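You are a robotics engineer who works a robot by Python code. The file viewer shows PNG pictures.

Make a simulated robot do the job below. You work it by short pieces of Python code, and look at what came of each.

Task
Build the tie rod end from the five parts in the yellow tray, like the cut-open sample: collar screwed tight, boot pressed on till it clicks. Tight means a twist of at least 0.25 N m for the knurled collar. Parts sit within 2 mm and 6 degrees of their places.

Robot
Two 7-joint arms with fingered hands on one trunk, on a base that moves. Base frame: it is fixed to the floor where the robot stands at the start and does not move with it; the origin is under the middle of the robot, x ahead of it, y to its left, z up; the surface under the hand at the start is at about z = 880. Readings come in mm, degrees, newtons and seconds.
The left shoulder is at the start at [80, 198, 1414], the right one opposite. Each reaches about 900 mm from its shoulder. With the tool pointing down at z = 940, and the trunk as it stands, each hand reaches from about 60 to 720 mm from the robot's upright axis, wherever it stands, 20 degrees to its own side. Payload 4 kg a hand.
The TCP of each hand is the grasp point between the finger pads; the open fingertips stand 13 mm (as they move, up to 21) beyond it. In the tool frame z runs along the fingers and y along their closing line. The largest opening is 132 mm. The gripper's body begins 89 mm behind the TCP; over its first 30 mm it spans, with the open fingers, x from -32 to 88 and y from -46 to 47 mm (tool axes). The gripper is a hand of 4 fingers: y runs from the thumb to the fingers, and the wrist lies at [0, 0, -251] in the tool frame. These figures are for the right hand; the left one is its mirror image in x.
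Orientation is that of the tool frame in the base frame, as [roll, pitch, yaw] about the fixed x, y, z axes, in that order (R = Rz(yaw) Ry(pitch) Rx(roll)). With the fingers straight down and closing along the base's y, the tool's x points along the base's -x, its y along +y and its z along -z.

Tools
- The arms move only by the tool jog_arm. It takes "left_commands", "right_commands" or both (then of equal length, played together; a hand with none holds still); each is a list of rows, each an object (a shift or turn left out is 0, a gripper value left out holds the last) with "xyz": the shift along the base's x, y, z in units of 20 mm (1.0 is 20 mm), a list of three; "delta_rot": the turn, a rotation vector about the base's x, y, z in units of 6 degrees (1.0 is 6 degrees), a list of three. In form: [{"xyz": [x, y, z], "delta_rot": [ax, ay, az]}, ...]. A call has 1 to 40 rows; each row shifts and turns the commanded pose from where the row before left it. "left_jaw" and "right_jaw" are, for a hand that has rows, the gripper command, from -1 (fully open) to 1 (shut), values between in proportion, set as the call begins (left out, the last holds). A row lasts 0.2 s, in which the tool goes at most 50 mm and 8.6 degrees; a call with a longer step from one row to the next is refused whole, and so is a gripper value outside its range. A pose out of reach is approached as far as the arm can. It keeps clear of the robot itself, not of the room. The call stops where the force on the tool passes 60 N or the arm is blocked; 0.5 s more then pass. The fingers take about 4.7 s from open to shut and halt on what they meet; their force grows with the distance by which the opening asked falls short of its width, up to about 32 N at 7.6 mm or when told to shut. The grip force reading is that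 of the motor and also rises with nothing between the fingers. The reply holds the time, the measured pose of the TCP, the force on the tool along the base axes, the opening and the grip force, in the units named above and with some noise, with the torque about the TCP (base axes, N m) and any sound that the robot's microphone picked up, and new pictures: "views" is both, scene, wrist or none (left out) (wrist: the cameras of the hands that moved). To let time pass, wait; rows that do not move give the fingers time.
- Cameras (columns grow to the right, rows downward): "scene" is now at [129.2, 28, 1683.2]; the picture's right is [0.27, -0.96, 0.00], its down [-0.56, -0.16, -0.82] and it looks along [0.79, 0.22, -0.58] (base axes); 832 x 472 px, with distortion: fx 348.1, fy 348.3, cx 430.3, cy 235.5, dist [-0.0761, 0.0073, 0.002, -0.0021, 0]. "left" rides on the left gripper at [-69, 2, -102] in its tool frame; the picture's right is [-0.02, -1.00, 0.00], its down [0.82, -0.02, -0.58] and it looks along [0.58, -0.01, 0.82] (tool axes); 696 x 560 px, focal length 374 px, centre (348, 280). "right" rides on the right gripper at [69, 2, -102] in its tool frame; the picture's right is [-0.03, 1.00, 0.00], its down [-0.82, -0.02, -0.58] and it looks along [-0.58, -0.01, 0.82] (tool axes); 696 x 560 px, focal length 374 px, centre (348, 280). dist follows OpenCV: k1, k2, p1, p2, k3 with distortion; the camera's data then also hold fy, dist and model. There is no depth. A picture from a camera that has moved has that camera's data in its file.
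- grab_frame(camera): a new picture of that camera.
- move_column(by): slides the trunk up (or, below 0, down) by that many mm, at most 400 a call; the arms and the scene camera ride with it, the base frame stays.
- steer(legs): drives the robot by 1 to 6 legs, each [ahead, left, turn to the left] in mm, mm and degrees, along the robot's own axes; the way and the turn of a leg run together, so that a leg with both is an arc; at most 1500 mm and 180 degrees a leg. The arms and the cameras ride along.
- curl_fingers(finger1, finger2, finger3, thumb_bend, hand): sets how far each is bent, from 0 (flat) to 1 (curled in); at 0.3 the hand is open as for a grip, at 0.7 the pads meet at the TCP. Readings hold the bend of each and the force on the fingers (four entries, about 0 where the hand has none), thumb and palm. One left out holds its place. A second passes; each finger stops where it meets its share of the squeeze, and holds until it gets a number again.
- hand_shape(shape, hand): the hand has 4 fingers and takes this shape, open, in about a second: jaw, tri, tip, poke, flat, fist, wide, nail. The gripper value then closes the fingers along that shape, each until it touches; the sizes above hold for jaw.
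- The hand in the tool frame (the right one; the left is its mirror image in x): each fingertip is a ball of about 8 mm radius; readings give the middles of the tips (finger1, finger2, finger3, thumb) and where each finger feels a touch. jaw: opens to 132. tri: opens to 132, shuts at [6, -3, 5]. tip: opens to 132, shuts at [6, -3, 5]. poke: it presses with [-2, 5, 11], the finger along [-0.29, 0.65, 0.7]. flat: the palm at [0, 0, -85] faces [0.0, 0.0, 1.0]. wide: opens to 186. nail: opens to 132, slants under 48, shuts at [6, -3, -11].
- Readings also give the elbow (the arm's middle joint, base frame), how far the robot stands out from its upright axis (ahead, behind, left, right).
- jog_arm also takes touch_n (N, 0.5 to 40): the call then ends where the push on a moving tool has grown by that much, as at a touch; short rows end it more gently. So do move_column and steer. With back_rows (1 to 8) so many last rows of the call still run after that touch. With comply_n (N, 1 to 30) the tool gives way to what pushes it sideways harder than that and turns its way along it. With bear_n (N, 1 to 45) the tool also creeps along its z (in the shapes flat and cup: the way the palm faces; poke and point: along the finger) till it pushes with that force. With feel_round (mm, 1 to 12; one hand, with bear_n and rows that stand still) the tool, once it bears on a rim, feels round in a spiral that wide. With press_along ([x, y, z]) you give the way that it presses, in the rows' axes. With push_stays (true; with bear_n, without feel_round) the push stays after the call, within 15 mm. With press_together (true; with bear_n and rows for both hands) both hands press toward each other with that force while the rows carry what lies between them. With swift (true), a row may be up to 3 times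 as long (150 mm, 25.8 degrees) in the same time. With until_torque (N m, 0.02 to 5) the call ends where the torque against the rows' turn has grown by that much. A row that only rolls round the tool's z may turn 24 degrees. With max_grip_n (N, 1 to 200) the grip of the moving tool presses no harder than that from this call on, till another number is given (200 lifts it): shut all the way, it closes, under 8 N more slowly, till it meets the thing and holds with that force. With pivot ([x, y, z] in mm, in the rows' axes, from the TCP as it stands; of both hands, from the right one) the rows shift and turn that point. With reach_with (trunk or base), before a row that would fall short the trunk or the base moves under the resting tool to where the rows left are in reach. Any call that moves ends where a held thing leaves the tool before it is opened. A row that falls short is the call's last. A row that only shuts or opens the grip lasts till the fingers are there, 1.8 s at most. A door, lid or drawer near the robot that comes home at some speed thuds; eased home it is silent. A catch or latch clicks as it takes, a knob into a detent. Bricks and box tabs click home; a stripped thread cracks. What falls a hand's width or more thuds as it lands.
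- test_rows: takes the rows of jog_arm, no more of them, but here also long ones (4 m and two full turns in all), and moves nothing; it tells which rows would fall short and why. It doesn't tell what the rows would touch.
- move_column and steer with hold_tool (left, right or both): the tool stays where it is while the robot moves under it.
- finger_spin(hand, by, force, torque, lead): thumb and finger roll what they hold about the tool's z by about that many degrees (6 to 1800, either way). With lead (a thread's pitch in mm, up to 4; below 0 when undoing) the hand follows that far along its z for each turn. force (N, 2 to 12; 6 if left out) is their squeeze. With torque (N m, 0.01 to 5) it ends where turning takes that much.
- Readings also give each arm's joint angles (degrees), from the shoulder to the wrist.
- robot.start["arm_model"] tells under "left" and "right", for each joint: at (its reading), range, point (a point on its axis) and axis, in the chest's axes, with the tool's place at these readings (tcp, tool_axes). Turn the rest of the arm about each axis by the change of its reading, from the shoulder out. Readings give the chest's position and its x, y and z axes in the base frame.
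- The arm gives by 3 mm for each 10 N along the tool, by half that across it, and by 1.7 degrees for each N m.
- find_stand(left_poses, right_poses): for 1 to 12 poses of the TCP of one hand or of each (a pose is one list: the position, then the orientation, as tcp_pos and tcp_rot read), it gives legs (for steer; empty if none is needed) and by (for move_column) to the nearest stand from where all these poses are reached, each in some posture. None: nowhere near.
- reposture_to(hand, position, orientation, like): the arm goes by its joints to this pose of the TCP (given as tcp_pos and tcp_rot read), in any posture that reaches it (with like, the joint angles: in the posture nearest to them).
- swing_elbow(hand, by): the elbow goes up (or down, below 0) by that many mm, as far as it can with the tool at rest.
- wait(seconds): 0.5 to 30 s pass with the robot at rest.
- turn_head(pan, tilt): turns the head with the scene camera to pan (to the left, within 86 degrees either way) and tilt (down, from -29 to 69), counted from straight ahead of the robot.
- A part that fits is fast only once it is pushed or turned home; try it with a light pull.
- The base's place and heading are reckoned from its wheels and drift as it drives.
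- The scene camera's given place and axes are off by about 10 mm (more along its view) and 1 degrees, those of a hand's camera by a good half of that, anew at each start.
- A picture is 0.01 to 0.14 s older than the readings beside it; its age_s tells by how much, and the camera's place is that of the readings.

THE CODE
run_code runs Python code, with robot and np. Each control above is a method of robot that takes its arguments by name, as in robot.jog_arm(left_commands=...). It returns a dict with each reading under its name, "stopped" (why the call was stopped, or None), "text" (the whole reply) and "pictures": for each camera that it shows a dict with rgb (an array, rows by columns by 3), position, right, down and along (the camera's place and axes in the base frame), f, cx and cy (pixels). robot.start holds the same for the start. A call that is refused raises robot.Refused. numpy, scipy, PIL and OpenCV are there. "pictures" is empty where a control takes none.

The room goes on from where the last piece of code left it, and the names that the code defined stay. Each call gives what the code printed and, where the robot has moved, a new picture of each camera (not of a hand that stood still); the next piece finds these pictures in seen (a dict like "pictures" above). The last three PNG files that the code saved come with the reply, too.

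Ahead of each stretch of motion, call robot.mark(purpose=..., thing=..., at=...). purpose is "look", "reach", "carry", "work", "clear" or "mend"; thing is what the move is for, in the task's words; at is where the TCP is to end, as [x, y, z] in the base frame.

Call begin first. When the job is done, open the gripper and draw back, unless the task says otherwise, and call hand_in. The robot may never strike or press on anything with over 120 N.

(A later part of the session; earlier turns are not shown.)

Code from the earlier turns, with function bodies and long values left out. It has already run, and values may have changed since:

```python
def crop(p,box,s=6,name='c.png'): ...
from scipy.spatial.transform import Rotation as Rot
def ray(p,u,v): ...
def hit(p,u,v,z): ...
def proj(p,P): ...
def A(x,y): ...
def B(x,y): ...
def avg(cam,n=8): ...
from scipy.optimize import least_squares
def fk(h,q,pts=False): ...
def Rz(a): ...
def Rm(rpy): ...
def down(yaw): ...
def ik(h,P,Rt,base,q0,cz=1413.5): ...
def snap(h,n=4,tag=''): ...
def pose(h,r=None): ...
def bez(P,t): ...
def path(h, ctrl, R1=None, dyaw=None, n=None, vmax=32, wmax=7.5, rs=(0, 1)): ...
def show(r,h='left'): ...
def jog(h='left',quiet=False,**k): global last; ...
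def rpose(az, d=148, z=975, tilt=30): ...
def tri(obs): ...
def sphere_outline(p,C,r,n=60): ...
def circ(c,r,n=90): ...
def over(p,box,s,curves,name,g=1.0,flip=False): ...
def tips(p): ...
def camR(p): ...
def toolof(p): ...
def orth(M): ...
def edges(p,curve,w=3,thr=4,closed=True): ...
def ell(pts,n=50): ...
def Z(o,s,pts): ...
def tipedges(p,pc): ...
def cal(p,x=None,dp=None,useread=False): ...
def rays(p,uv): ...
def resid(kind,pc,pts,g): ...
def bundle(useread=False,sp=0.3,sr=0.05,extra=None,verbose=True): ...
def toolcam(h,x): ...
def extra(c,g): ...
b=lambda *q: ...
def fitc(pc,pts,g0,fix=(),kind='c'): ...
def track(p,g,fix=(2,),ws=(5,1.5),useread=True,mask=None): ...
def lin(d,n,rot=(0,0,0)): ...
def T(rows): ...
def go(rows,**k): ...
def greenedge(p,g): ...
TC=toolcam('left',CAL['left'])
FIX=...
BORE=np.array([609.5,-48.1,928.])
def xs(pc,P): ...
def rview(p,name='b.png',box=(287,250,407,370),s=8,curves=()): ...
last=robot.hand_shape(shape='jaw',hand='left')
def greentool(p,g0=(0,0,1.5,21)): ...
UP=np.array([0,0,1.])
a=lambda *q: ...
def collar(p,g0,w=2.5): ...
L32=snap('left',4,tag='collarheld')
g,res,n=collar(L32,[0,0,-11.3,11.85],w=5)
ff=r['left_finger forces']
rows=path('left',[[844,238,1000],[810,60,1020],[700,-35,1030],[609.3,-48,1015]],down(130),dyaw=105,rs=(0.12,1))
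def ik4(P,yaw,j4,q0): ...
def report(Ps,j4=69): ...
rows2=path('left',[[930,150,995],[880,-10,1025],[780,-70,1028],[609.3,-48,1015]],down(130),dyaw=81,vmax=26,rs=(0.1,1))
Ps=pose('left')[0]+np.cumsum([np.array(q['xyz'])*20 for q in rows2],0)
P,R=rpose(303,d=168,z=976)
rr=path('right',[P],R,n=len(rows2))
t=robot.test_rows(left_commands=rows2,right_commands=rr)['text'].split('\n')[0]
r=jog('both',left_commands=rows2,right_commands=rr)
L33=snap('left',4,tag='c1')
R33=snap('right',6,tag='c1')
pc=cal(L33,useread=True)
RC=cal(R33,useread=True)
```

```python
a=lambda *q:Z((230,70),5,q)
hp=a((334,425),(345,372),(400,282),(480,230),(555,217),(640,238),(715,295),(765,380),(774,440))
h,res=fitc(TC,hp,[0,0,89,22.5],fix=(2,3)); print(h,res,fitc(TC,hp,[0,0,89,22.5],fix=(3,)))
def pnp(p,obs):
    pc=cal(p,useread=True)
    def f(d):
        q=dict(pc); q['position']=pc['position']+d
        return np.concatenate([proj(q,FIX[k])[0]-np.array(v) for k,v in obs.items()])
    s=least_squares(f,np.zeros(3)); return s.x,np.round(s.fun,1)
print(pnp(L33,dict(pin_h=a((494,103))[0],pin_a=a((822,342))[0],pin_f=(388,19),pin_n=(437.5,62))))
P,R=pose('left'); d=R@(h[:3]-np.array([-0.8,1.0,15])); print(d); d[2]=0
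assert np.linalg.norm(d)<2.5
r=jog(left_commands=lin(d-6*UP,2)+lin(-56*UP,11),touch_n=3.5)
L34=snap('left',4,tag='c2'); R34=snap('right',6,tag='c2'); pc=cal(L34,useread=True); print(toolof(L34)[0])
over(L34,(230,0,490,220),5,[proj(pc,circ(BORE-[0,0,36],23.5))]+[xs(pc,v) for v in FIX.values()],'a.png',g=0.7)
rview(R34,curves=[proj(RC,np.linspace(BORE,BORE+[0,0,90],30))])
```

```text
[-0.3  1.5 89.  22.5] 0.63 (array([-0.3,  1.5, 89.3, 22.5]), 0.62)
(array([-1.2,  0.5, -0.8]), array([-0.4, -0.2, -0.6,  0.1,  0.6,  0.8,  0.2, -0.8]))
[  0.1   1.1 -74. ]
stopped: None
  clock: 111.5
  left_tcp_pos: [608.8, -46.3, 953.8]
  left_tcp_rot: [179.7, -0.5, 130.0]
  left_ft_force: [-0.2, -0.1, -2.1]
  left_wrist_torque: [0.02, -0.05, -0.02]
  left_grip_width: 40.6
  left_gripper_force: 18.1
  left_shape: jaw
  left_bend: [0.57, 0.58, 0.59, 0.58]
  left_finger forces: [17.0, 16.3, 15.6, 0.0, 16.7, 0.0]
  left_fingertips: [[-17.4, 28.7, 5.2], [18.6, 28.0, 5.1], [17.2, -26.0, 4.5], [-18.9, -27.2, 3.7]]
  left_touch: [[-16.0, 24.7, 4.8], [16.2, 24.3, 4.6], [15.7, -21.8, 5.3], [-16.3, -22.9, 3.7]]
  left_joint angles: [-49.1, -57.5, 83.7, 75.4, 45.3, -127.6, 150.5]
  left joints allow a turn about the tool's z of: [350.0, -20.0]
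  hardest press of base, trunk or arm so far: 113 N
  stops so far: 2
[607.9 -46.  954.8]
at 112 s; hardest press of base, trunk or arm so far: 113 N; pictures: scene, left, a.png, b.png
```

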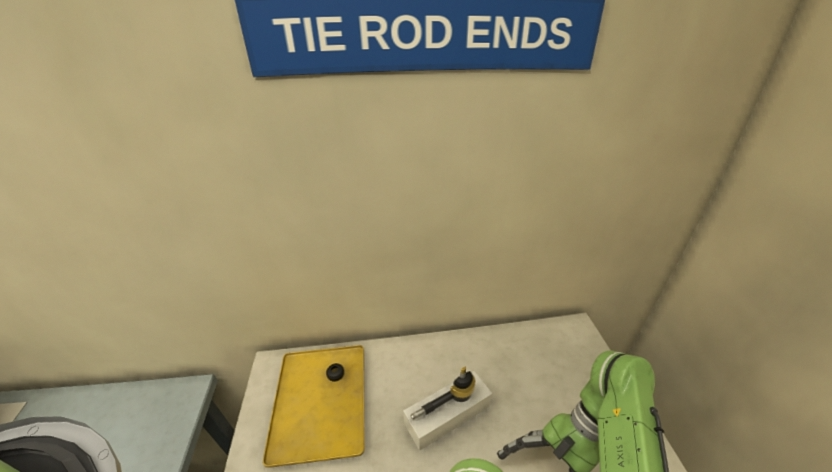

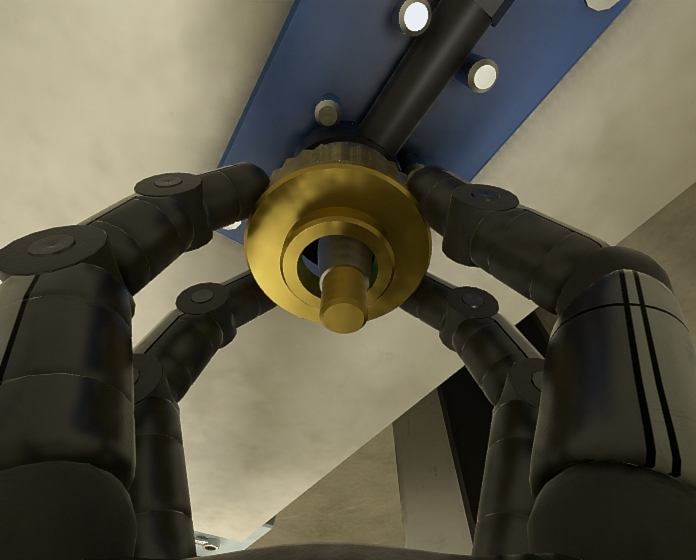

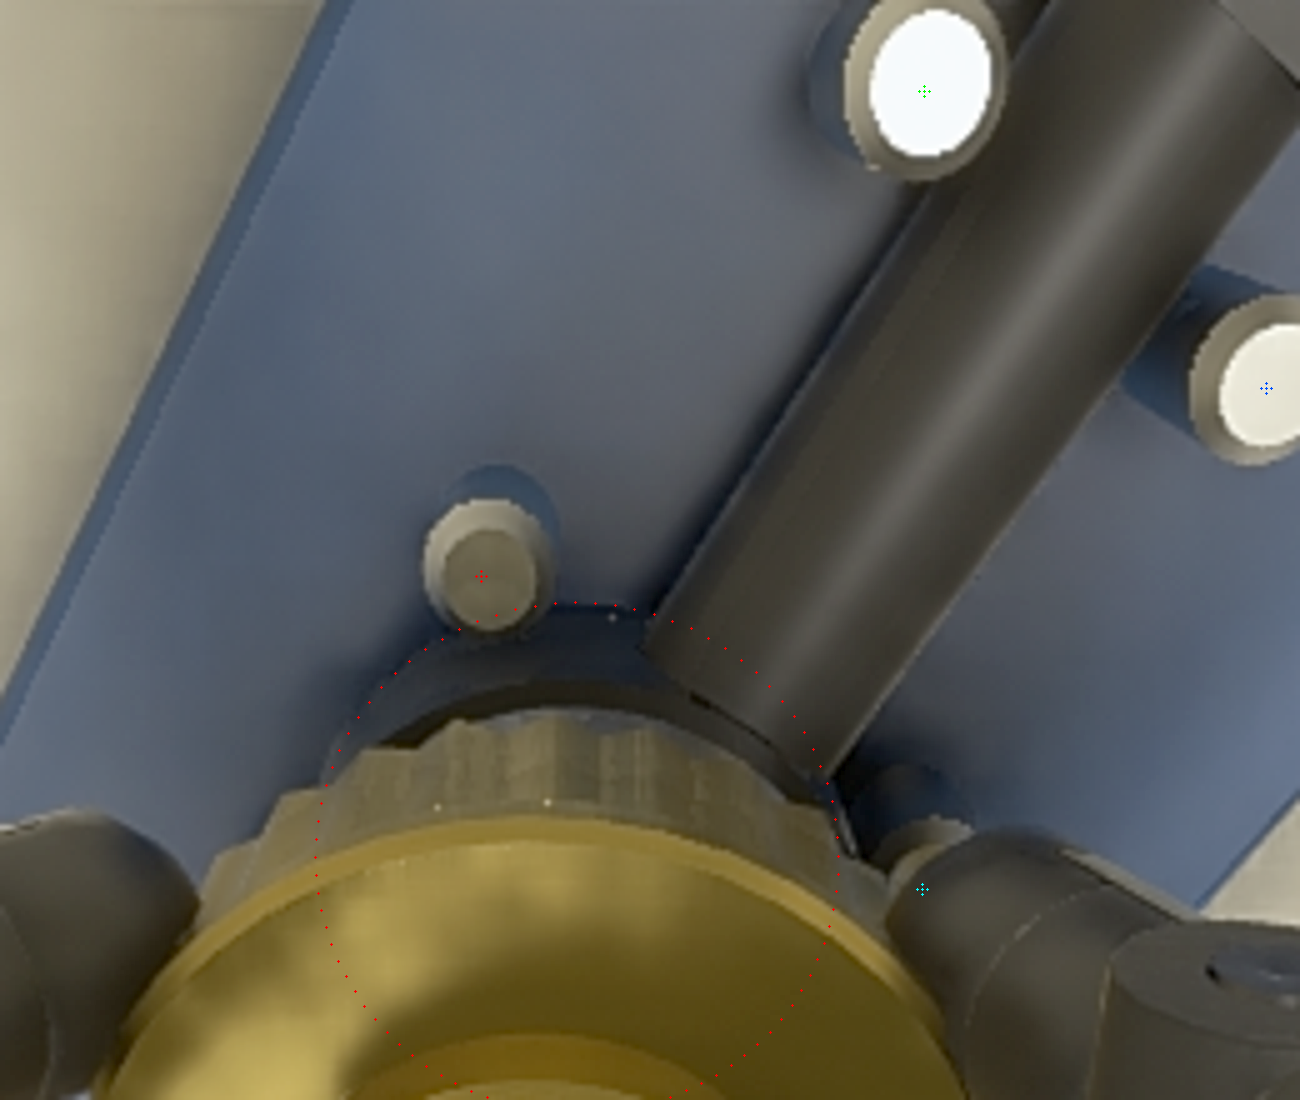

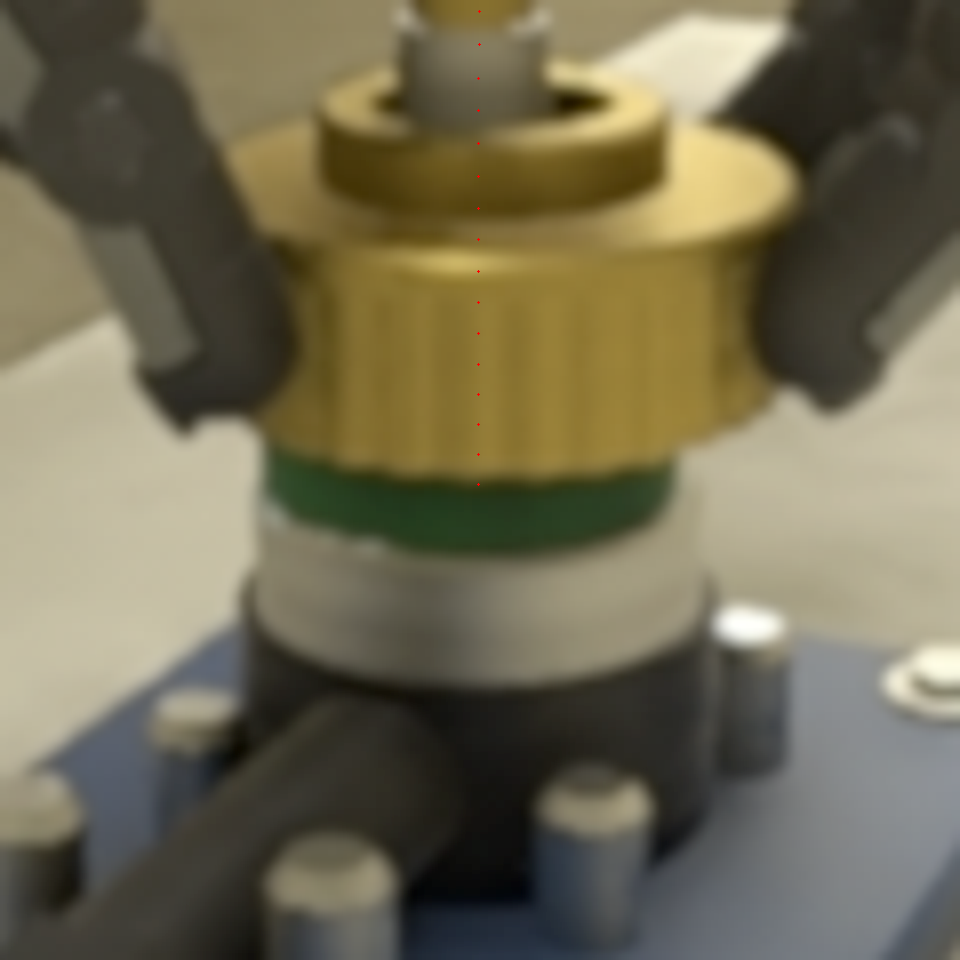

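```python
P33,R33r=pose('left',L33['read']); HC=P33+np.array([-1.2,0.5,-0.8])+R33r@h[:3]; print('housing',HC)
a=lambda *q:Z((230,0),5,q)
dd,e=pnp(L34,dict(pin_h=a((489,580))[0],pin_f=a((931,83))[0],pin_n=(484.7,76.5))); print(dd,e)
P,R=pose('left'); cb=P+dd+R@np.array([-0.8,1.0,15]); d=HC-cb; print('collar bottom',cb,d); d[2]=0
u=np.array([np.cos(np.radians(33)),np.sin(np.radians(33)),0]); print('along right view',d@u)
assert abs(d@u+1.5)<0.8 and np.linalg.norm(d)<3
r=jog(left_commands=lin(d-1.5*UP,2)+lin(-13*UP,8),touch_n=4)
L35=snap('left',4,tag='c3'); R35=snap('right',6,tag='c3'); pc=cal(L35,useread=True); print(toolof(L35)[0],collar(L35,g))
over(L35,(230,0,520,220),4,[xs(pc,v) for v in FIX.values()],'a.png',g=0.7)
AX=proj(RC,np.linspace(BORE,BORE+[0,0,90],19))
rview(R35,curves=[AX])
```

```text
housing [609.6 -47.4 928.6]
[ 0.1  0.4 -0.9] [-0.7 -0.9  0.3  0.6  0.2  0.2]
collar bottom [610.1 -45.7 937.9] [-0.5 -1.8 -9.3]
along right view -1.418391456524104
stopped: None
  clock: 114.0
  left_tcp_pos: [608.1, -47.8, 940.0]
  left_tcp_rot: [179.8, -0.3, 130.1]
  left_ft_force: [0.0, 0.8, 1.7]
  left_wrist_torque: [0.0, 0.03, 0.0]
  left_grip_width: 40.6
  left_gripper_force: 18.1
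  left_shape: jaw
  left_bend: [0.58, 0.58, 0.59, 0.58]
  left_finger forces: [17.0, 17.3, 15.8, 0.0, 18.1, 0.1]
  left_fingertips: [[-17.4, 28.7, 5.2], [18.6, 28.0, 5.1], [17.2, -26.0, 4.5], [-17.3, -27.2, 5.2]]
  left_touch: [[-16.1, 25.7, 5.0], [16.1, 23.3, 5.3], [16.8, -22.2, 5.0], [-15.8, -23.5, 4.1]]
  left_joint angles: [-49.1, -56.0, 81.5, 74.5, 43.7, -124.9, 148.9]
  left joints allow a turn about the tool's z of: [350.0, -20.0]
  hardest press of base, trunk or arm so far: 113 N
  stops so far: 2
[607.5 -47.6 941.2] (array([ -0.4,   1. , -11.8,  11.8]), 0.89, 50)
at 114 s; hardest press of base, trunk or arm so far: 113 N; pictures: scene, left, a.png, b.png
```

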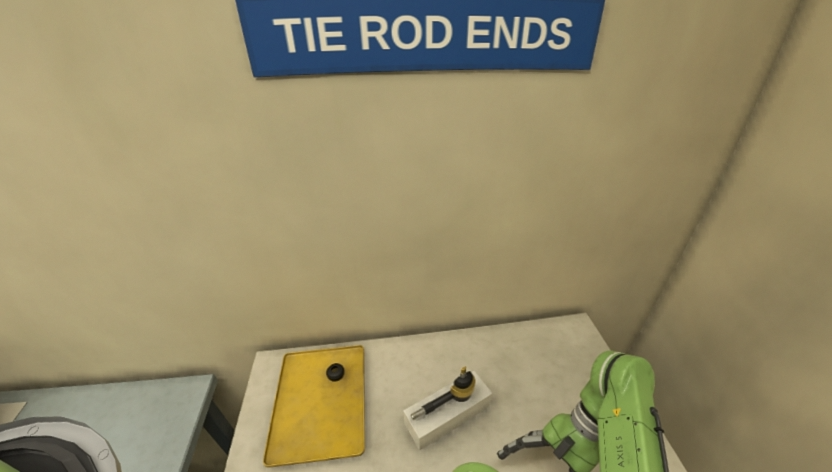

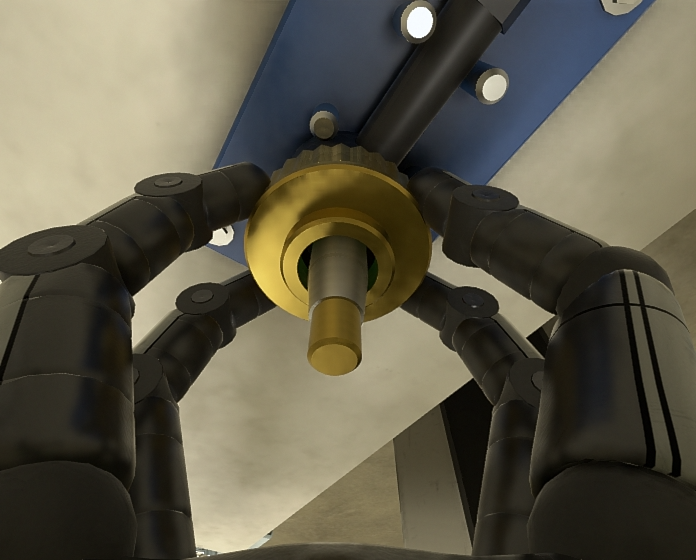

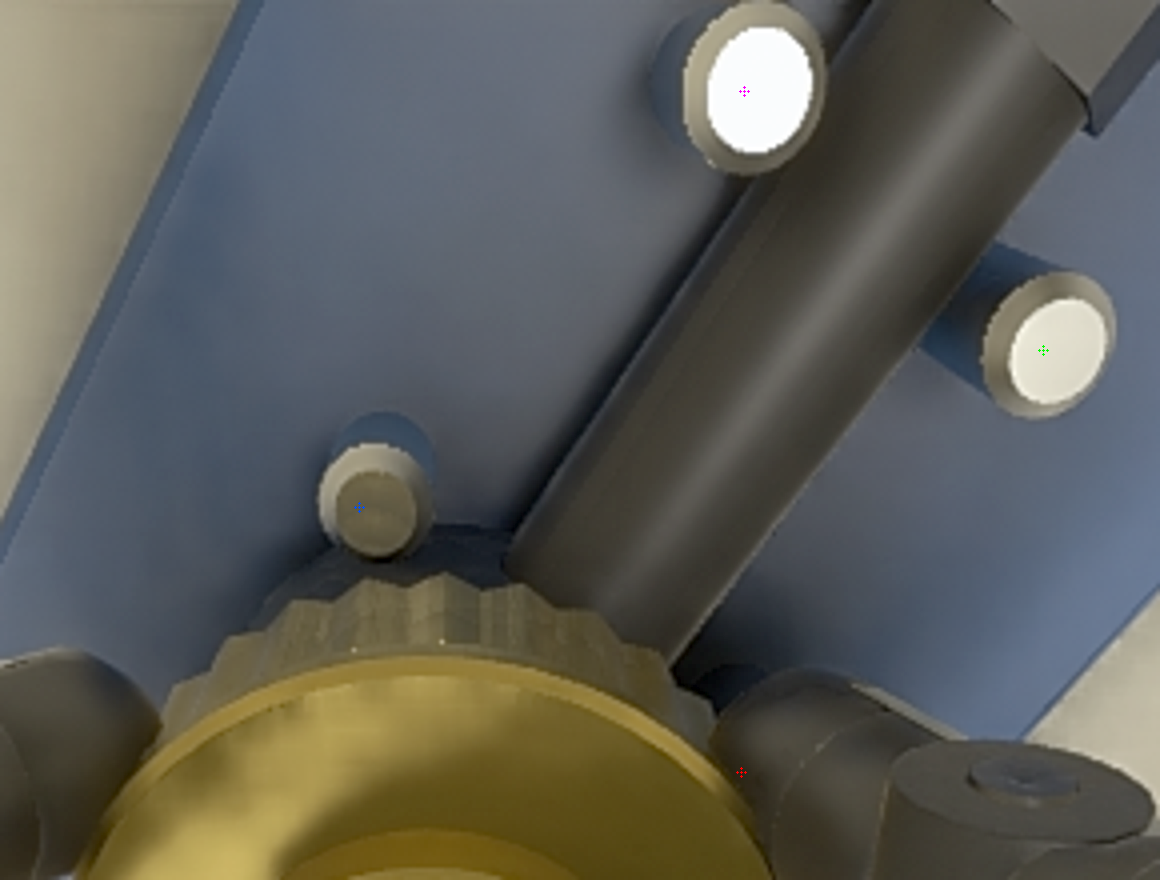

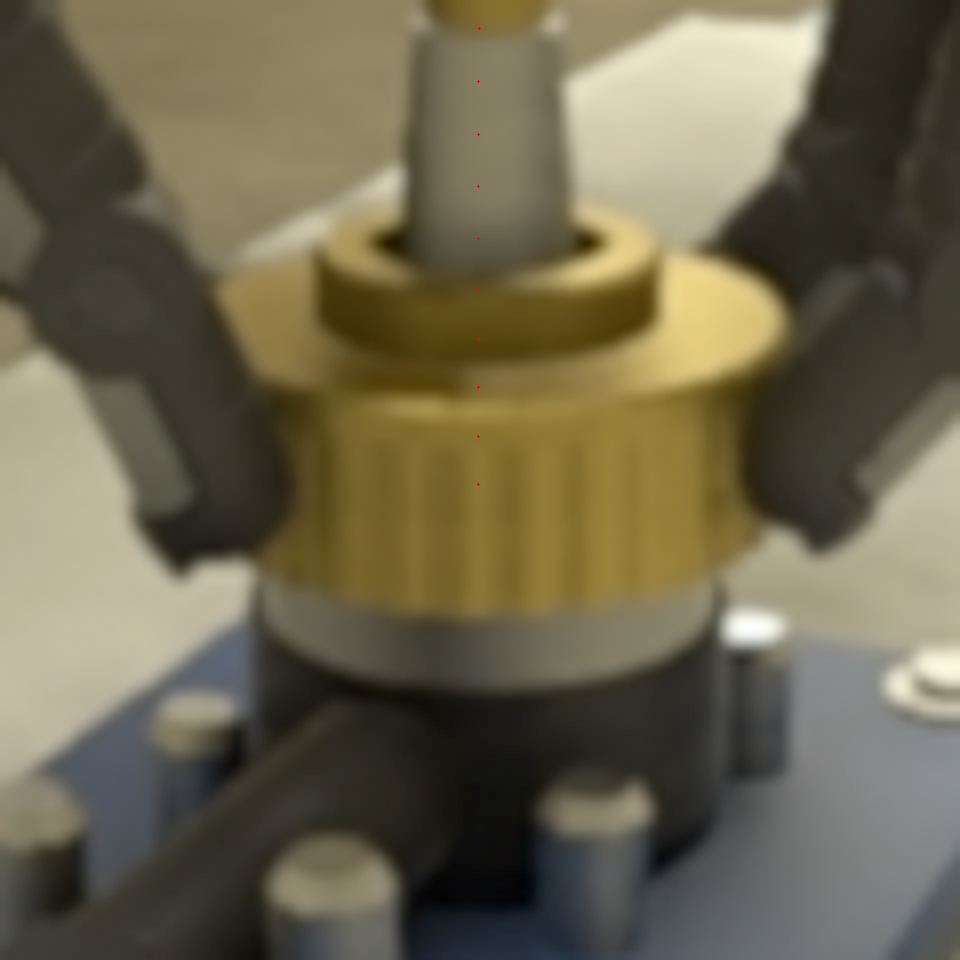

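```python
def turn(deg,n): return lin([0,0,0],n,[0,0,deg])
P,R=pose('left'); pv=R@np.array([-0.6,1.0,0])
print(T(turn(-312,26)))
robot.mark(purpose='work',thing='knurled collar',at=[609.5,-47.5,937])
r=go(turn(-312,26),bear_n=3,until_torque=0.25,pivot=pv.tolist(),max_grip_n=12)
L36=snap('left',4,tag='c4'); R36=snap('right',6,tag='c4'); print(toolof(L36)[0],collar(L36,g))
rview(R36,curves=[AX])
```

```text
every row is in reach
stopped: None
  clock: 119.7
  left_tcp_pos: [609.9, -48.9, 939.0]
  left_tcp_rot: [179.6, -0.5, 177.9]
  left_ft_force: [-0.2, 1.3, 1.4]
  left_wrist_torque: [0.05, -0.01, 0.03]
  left_grip_width: 41.0
  left_gripper_force: 11.9
  left_shape: jaw
  left_bend: [0.57, 0.58, 0.59, 0.58]
  left_finger forces: [12.3, 12.0, 10.6, 0.0, 12.3, 0.1]
  left_fingertips: [[-17.4, 28.7, 5.2], [18.6, 28.0, 5.1], [16.9, -27.0, 4.8], [-17.3, -27.2, 5.2]]
  left_touch: [[-16.0, 24.6, 4.9], [16.2, 23.6, 4.3], [15.2, -21.8, 4.8], [-14.9, -23.3, 5.6]]
  left_joint angles: [-48.8, -29.1, 38.4, 105.1, 64.8, -153.3, -142.6]
  left joints allow a turn about the tool's z of: [40.0, -340.0]
  hardest press of base, trunk or arm so far: 113 N
  stops so far: 2
[608.9 -48.6 939.7] (array([ -0.3,   0.9, -11.5,  11.8]), 1.06, 50)
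at 120 s; hardest press of base, trunk or arm so far: 113 N; pictures: scene, left, b.png
```

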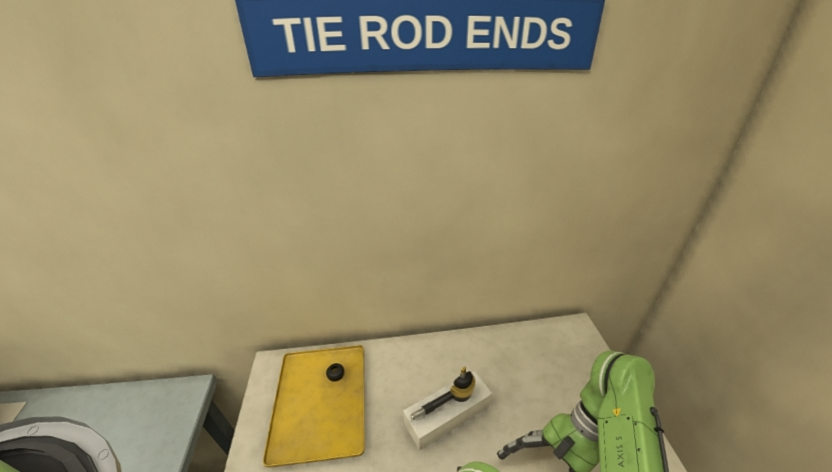

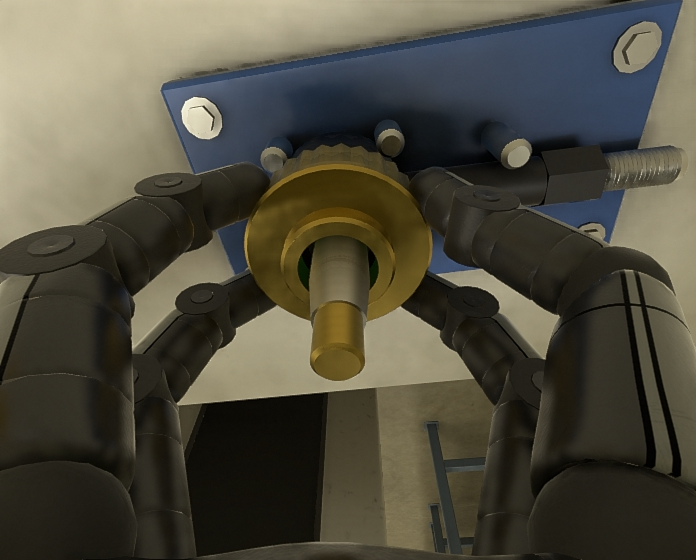

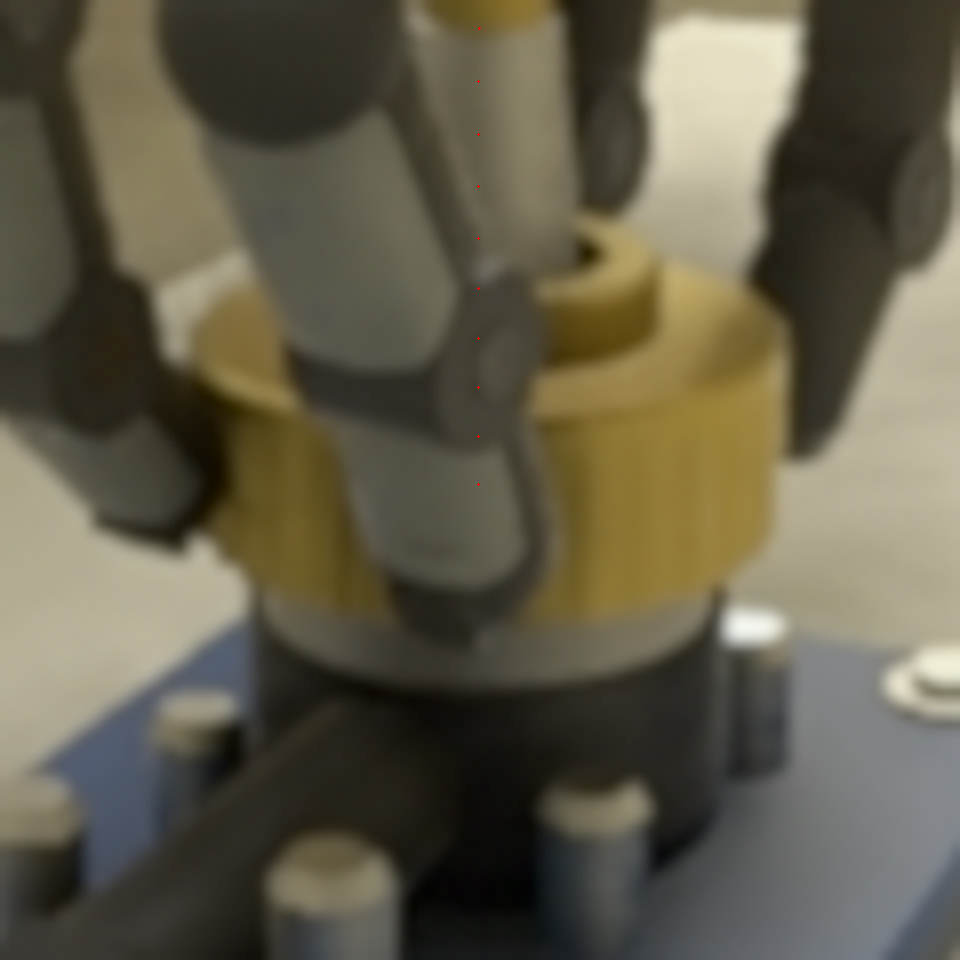

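```python
def brief(r):
    print(r['stopped'],r['clock'],r['left_tcp_pos'],r['left_tcp_rot'],'F',r['left_ft_force'],'T',r['left_wrist_torque'],'w',r['left_grip_width'],r['left_finger forces'],r['left_joint angles'])
    for l in r['text'].split('\n'):
        if not l.startswith(('left_','right_','trunk','stands','chest','head','robot x','clock','stops','hardest','left joints','right joints')): print('  !!',l)
def ok(r): assert r['stopped'] is None and 'leant' not in r['text']
P,R=pose('left'); d=R@np.array([-0.4,0.9,0]); d[2]=0.8
r=jog(left_commands=lin([0,0,0],1),left_jaw=0.1,quiet=True); brief(r); ok(r)
r=go(lin(d,14,[0,0,312]),quiet=True); brief(r); ok(r)
L37=snap('left',4,tag='c5'); R37=snap('right',6,tag='c5'); g,res,n=collar(L37,[0,0,-11.5,11.85],w=5); print(g,res,n)
rview(R37,curves=[AX]); over(L37,(220,130,460,390),4,[proj(TC,circ(g[:3],g[3]))],'a.png',g=.7)
```

```text
None 121.5 [609.7, -47.9, 938.9] [179.6, -0.4, 178.0] F [0.4, 0.2, 0.4] T [0.01, 0.02, -0.01] w 59.6 [0.0, 0.1, 0.0, 0.0, 0.0, 0.0] [-48.8, -29.1, 38.1, 105.4, 64.6, -153.0, -142.7]
None 124.7 [608.9, -45.6, 938.9] [179.9, -0.4, 130.2] F [-0.4, 0.2, -1.2] T [0.02, -0.03, 0.01] w 59.6 [0.0, 0.0, 0.1, 0.0, 0.0, 0.1] [-49.0, -58.3, 84.6, 72.5, 42.6, -123.1, 147.9]
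[ -1.8   0.4 -12.6  11.8] 1.31 56
at 125 s; hardest press of base, trunk or arm so far: 113 N; pictures: scene, left, b.png, a.png
```

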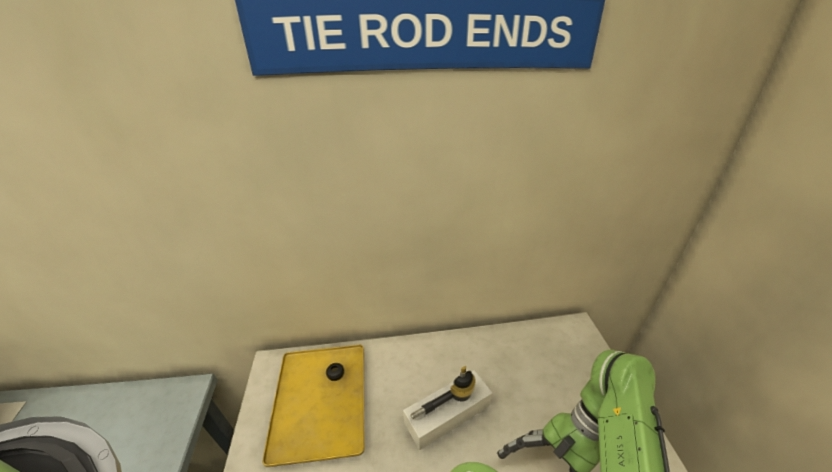

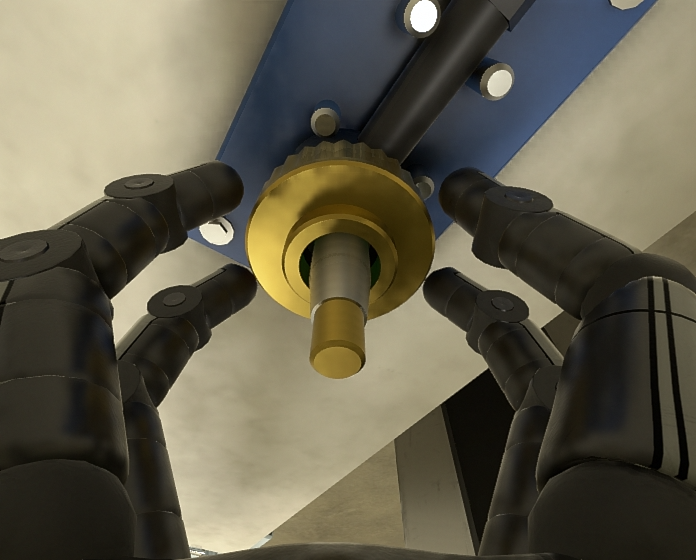

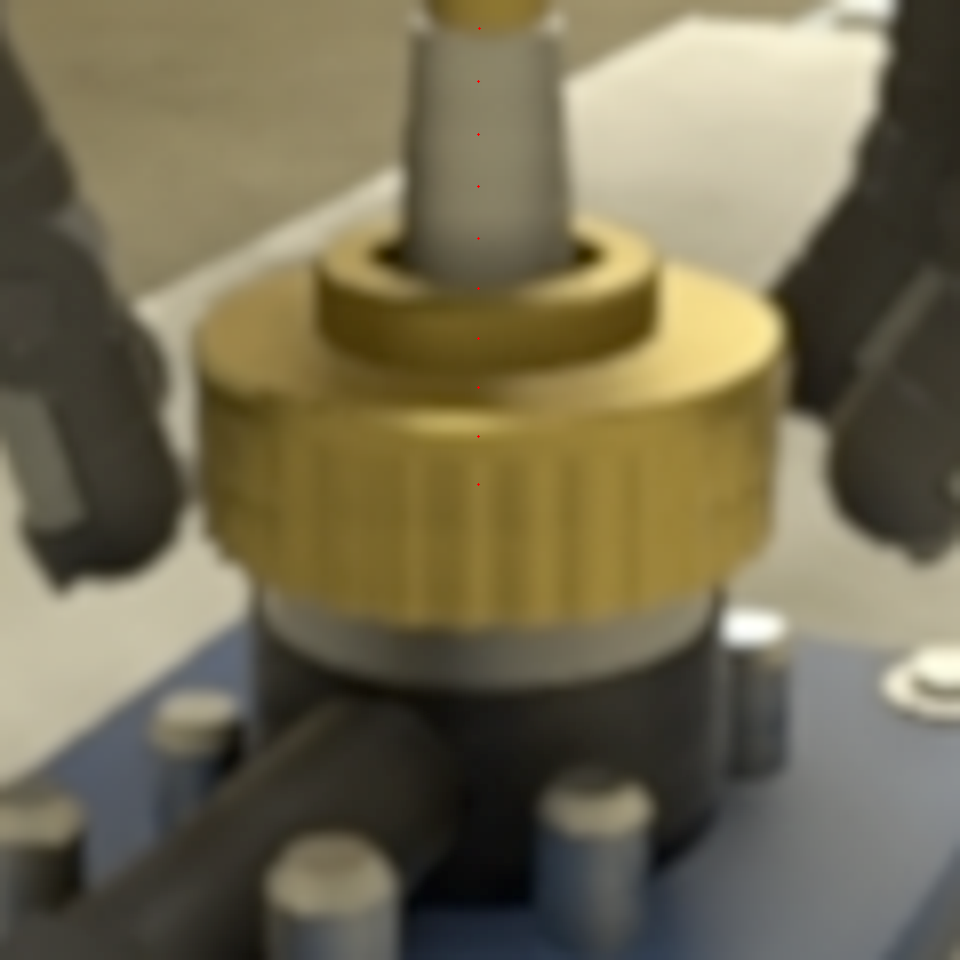

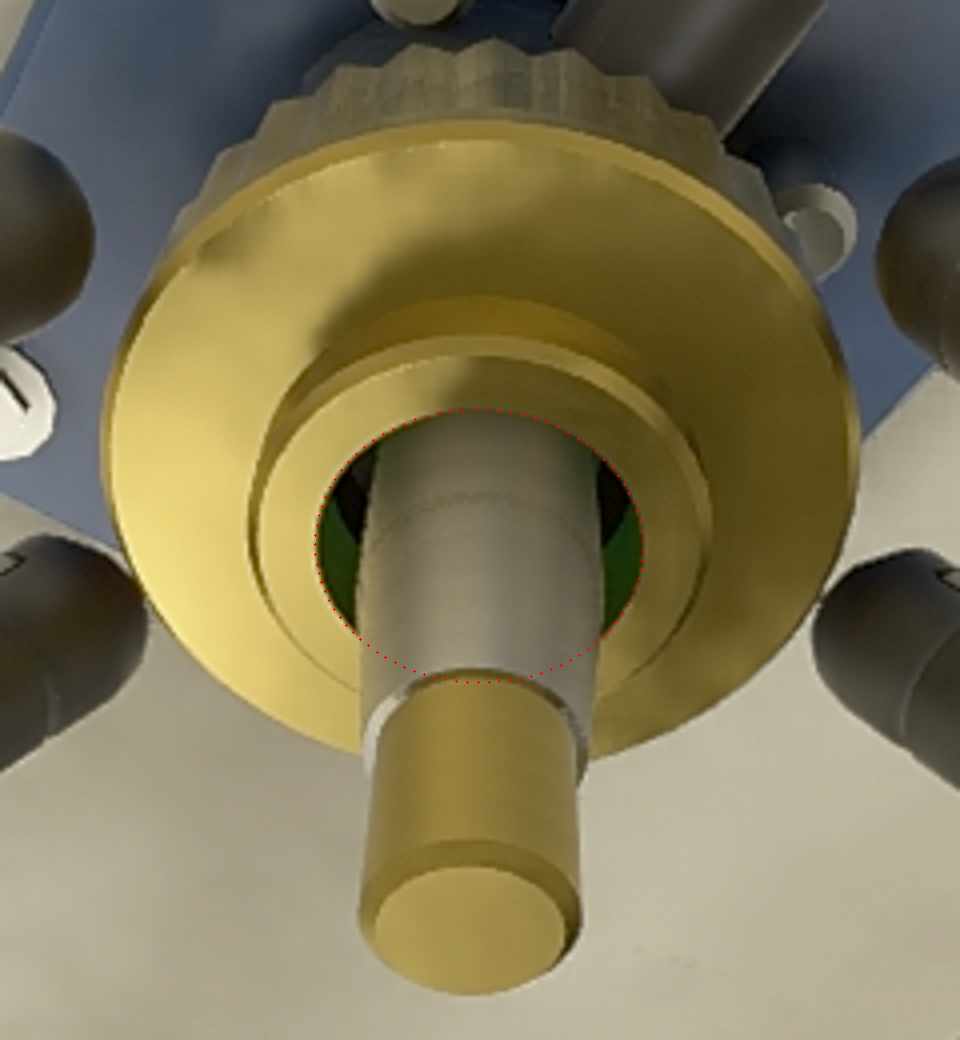

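```python
print(last['chest position'],last['right_joint angles'])
P,R=pose('left'); d=R@np.array([-1.4,0.3,0]); d[2]=0
r=jog(left_commands=lin(d,1)+lin([0,0,0],5),left_jaw=1,max_grip_n=12,quiet=True); brief(r); ok(r)
r=go(turn(-312,24),bear_n=2,until_torque=0.25,quiet=True); brief(r)
L38=snap('left',4,tag='c6'); R38=snap('right',6,tag='c6'); g,res,n=collar(L38,[0,0,-12,11.85],w=5); print(g,res,n)
rview(R38,curves=[AX]); print(last['chest position'],last['right_joint angles'])
```

```text
[363.6, 30.5, 1402.2] [0.6, -26.6, 88.1, 33.4, 131.0, 159.9, -114.2]
None 126.2 [610.6, -48.5, 939.9] [179.8, -0.3, 129.8] F [0.0, -1.0, -0.3] T [-0.04, 0.02, -0.06] w 41.2 [9.7, 10.3, 9.0, 0.1, 11.1, 0.0] [-48.8, -57.8, 84.5, 72.2, 42.6, -123.1, 147.3]
None 131.5 [610.5, -48.4, 936.7] [180.0, -0.2, 178.0] F [0.0, -1.5, 0.8] T [-0.01, -0.04, 0.04] w 41.2 [10.3, 11.3, 10.0, 0.1, 12.5, 0.0] [-48.5, -31.4, 41.3, 103.7, 62.2, -150.3, -145.2]
[  0.4   0.1 -12.8  11.8] 0.72 47
[363.7, 30.1, 1402.2] [0.6, -26.6, 88.1, 33.4, 131.0, 159.9, -114.2]
at 132 s; hardest press of base, trunk or arm so far: 113 N; pictures: scene, left, b.png
```

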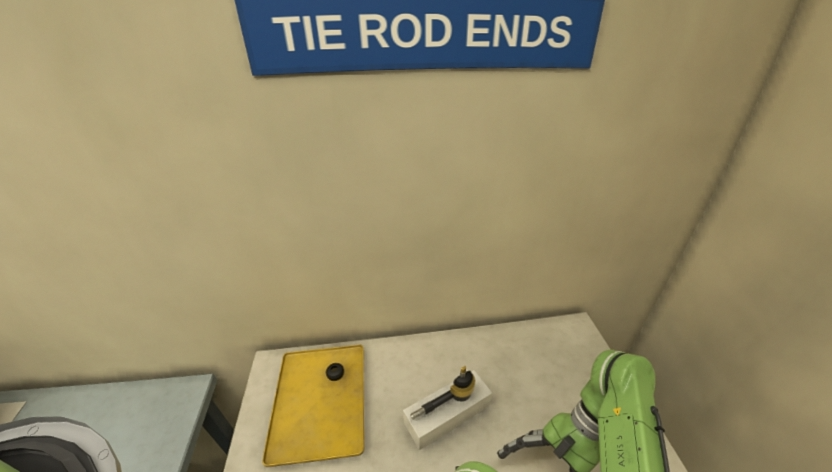

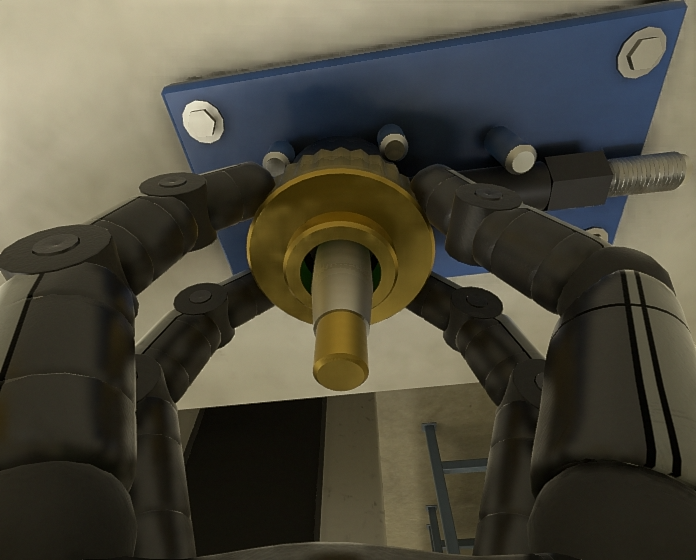

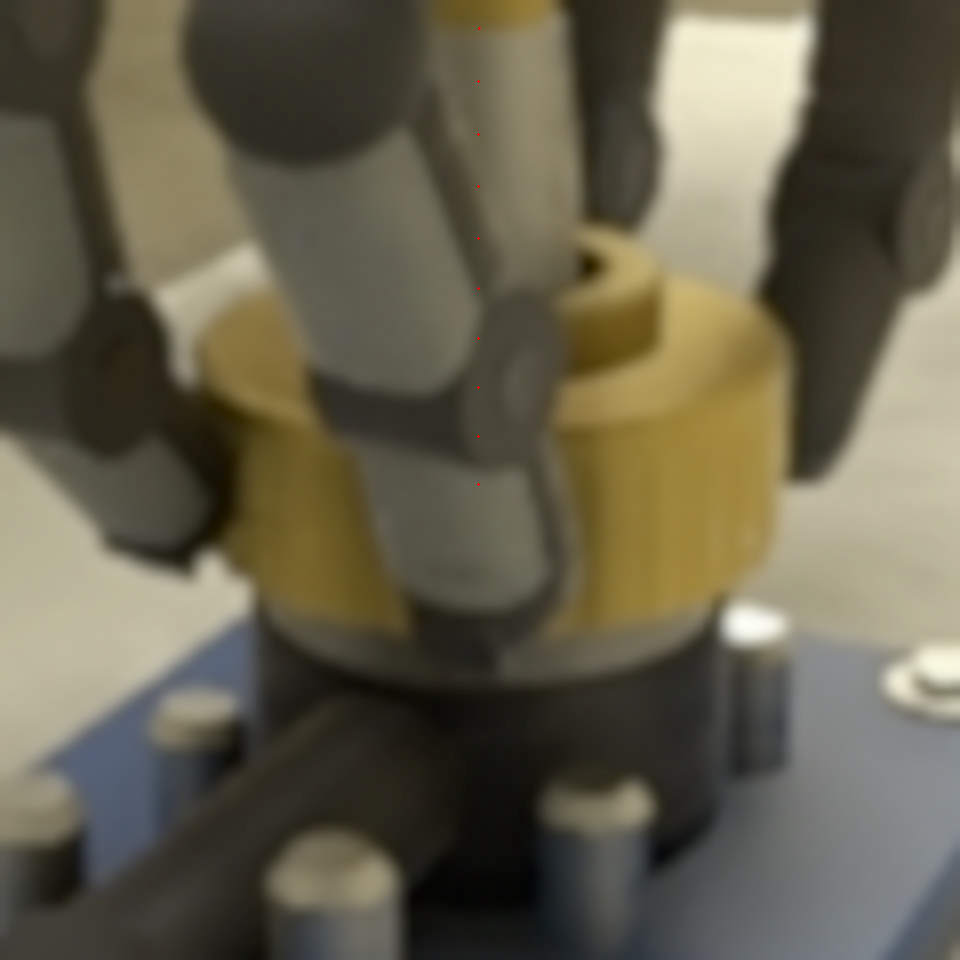

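```python
def rewind(deg=312,d=(0,0,0.8)):
    global g
    r=jog(left_commands=lin([0,0,0],1),left_jaw=0.1,quiet=True); brief(r); ok(r)
    r=go(lin(d,int(np.ceil(deg/23)),[0,0,deg]),quiet=True); brief(r); ok(r)
    L=snap('left',4,tag='rew'); Rr=snap('right',6,tag='rew'); g,res,n=collar(L,[0,0,-12,11.85],w=6); print(g,res,n)
    rview(Rr,name='a.png',curves=[AX]); assert np.linalg.norm(g[:2])<2.5 and res<1.6
    P,R=pose('left'); d=R@np.array([g[0],g[1],0])*0.7; d[2]=0
    if np.linalg.norm(d)<0.5: d*=0
    r=jog(left_commands=lin(d,1)+lin([0,0,0],5),left_jaw=1,max_grip_n=12,quiet=True); brief(r); ok(r)
rewind(d=(0,-0.4,0.8))
r=go(turn(-312,26),bear_n=2,until_torque=0.25,quiet=True); brief(r)
L39=snap('left',4,tag='c7'); R39=snap('right',6,tag='c7')
rview(R39,curves=[AX]); print(last['chest position'],last['right_joint angles'])
```

```text
None 132.7 [609.7, -45.9, 936.6] [179.8, -0.3, 178.1] F [-0.1, -1.1, -0.3] T [0.0, -0.02, -0.01] w 59.1 [0.1, 0.0, 0.0, 0.0, 0.0, 0.1] [-48.5, -31.4, 41.2, 103.6, 62.2, -150.3, -145.1]
None 135.9 [610.7, -46.6, 937.1] [179.9, -0.5, 130.2] F [0.4, 0.9, -0.8] T [0.02, 0.0, 0.0] w 59.2 [0.0, 0.0, 0.1, 0.0, 0.1, 0.1] [-48.6, -60.4, 89.0, 68.6, 41.5, -121.0, 146.4]
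[ -0.   -0.3 -13.   11.8] 0.94 45
None 138.1 [610.6, -46.9, 936.9] [179.9, -0.6, 129.7] F [0.6, 0.5, 0.0] T [-0.03, 0.02, 0.03] w 40.9 [10.3, 8.7, 10.2, 0.0, 8.9, 0.1] [-48.7, -60.3, 88.8, 68.8, 41.4, -120.9, 146.0]
None 143.9 [610.4, -47.8, 936.1] [179.8, -0.4, 178.0] F [0.3, 2.2, 4.5] T [0.0, -0.01, 0.05] w 40.7 [12.3, 10.7, 11.0, 0.0, 9.6, 0.0] [-48.5, -33.9, 46.2, 100.1, 60.5, -148.2, -146.9]
[363.3, 30.4, 1400.8] [0.6, -26.8, 88.9, 32.9, 130.7, 160.3, -114.5]
at 144 s; hardest press of base, trunk or arm so far: 113 N; pictures: scene, a.png, b.png
```

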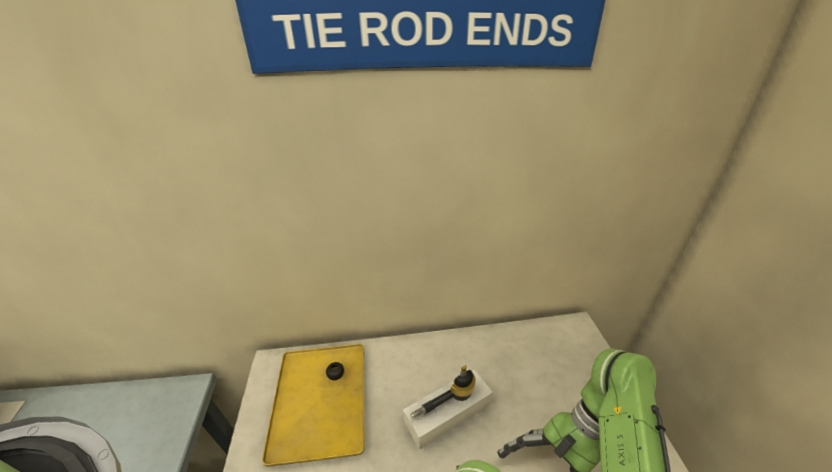

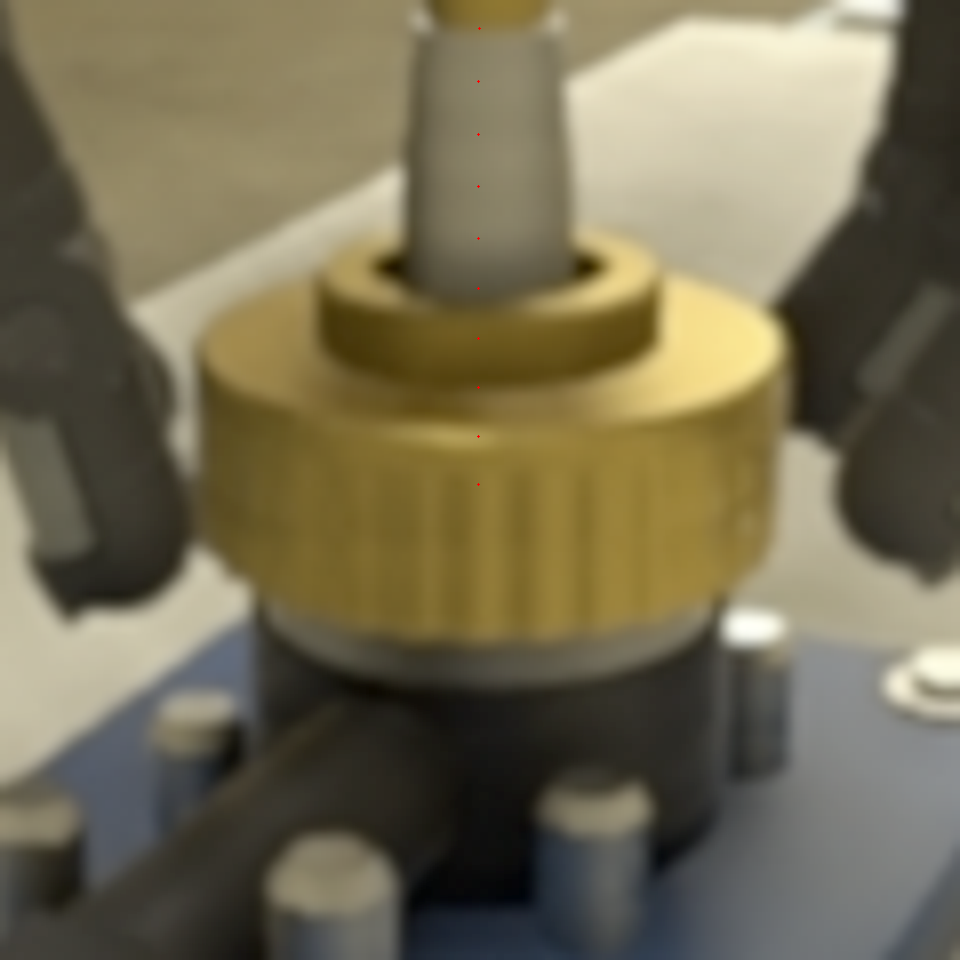

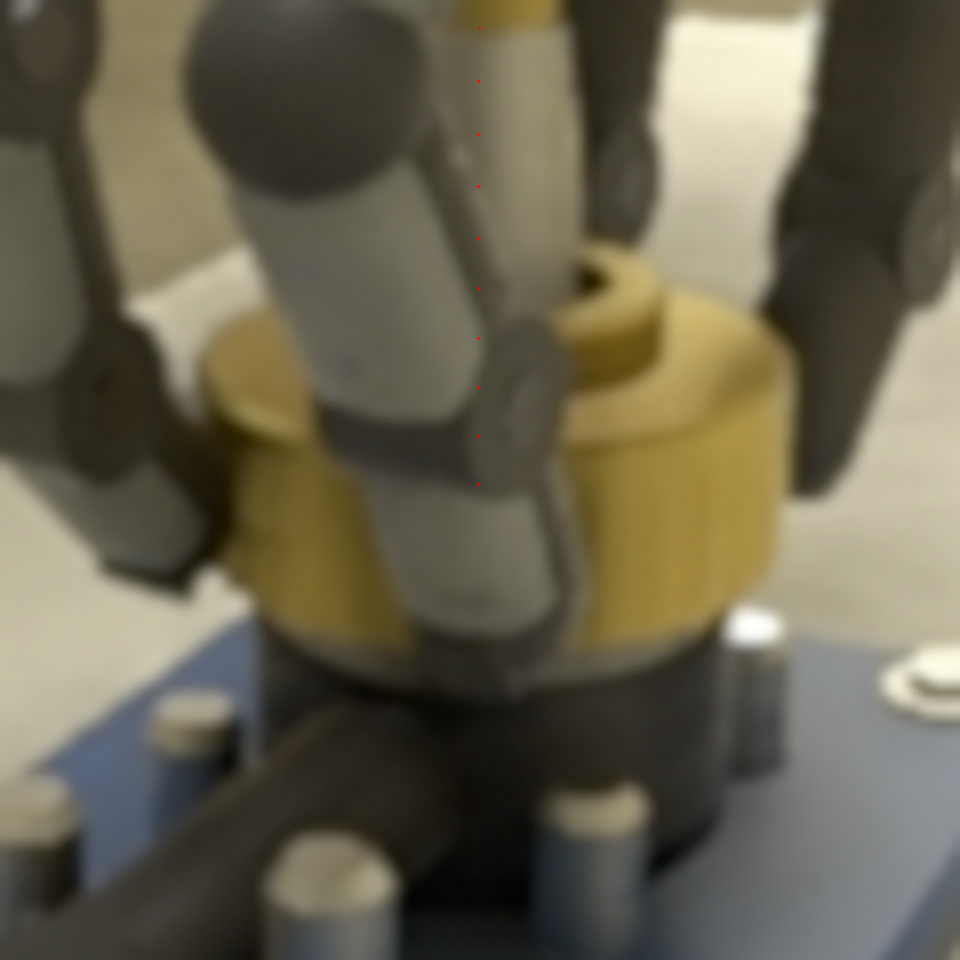

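```python
rewind(250,d=(0,0,2.2))
r=go(turn(-245,35),bear_n=2,until_torque=0.3); 
L40=snap('left',4,tag='c8'); R40=snap('right',6,tag='c8')
rview(R40,curves=[AX]); print(last['chest position'],last['right_joint angles'])
```

```text
None 146.1 [610.3, -48.0, 936.3] [179.7, -0.4, 178.0] F [-0.6, 0.3, 1.5] T [0.03, -0.03, -0.03] w 59.7 [0.1, 0.1, 0.0, 0.1, 0.0, 0.0] [-48.5, -34.0, 46.4, 100.1, 60.6, -148.2, -146.8]
None 148.8 [611.1, -48.6, 936.6] [179.9, -0.5, 68.4] F [-0.8, -0.5, 0.5] T [0.01, 0.0, -0.01] w 59.7 [0.1, 0.1, 0.0, 0.0, 0.1, 0.1] [-49.1, -56.3, 82.2, 74.7, 43.8, -125.7, 87.8]
[  0.9   0.1 -11.5  11.8] 0.82 45
None 151.1 [611.1, -48.6, 936.1] [179.9, -0.5, 68.2] F [-0.5, 0.2, 0.4] T [0.0, 0.03, 0.0] w 41.0 [9.9, 9.9, 10.0, 0.0, 9.8, 0.1] [-49.1, -56.2, 82.1, 74.7, 43.7, -125.6, 87.6]
stopped: None
  clock: 158.6
  left_tcp_pos: [612.0, -46.6, 936.0]
  left_tcp_rot: [179.6, -0.4, -176.8]
  left_ft_force: [-0.3, 1.6, 1.3]
  left_wrist_torque: [0.01, 0.0, 0.02]
  left_grip_width: 41.0
  left_gripper_force: 11.6
  left_shape: jaw
  left_bend: [0.58, 0.58, 0.58, 0.57]
  left_finger forces: [11.2, 11.5, 10.7, 0.0, 11.1, 0.0]
  left_fingertips: [[-17.8, 28.1, 4.8], [18.3, 28.1, 5.0], [17.6, -28.7, 5.3], [-18.7, -27.2, 5.0]]
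  left_touch: [[-16.3, 22.9, 5.1], [16.7, 24.2, 5.1], [16.2, -22.7, 4.8], [-15.9, -22.4, 5.0]]
  left_joint angles: [-48.5, -34.3, 47.4, 99.6, 61.2, -149.1, -141.1]
  left joints allow a turn about the tool's z of: [40.0, -330.0]
  hardest press of base, trunk or arm so far: 113 N
  stops so far: 2
[364.2, 30.1, 1396.2] [0.6, -27.0, 89.8, 32.4, 130.3, 160.8, -114.9]
at 159 s; hardest press of base, trunk or arm so far: 113 N; pictures: scene, left, a.png, b.png
```

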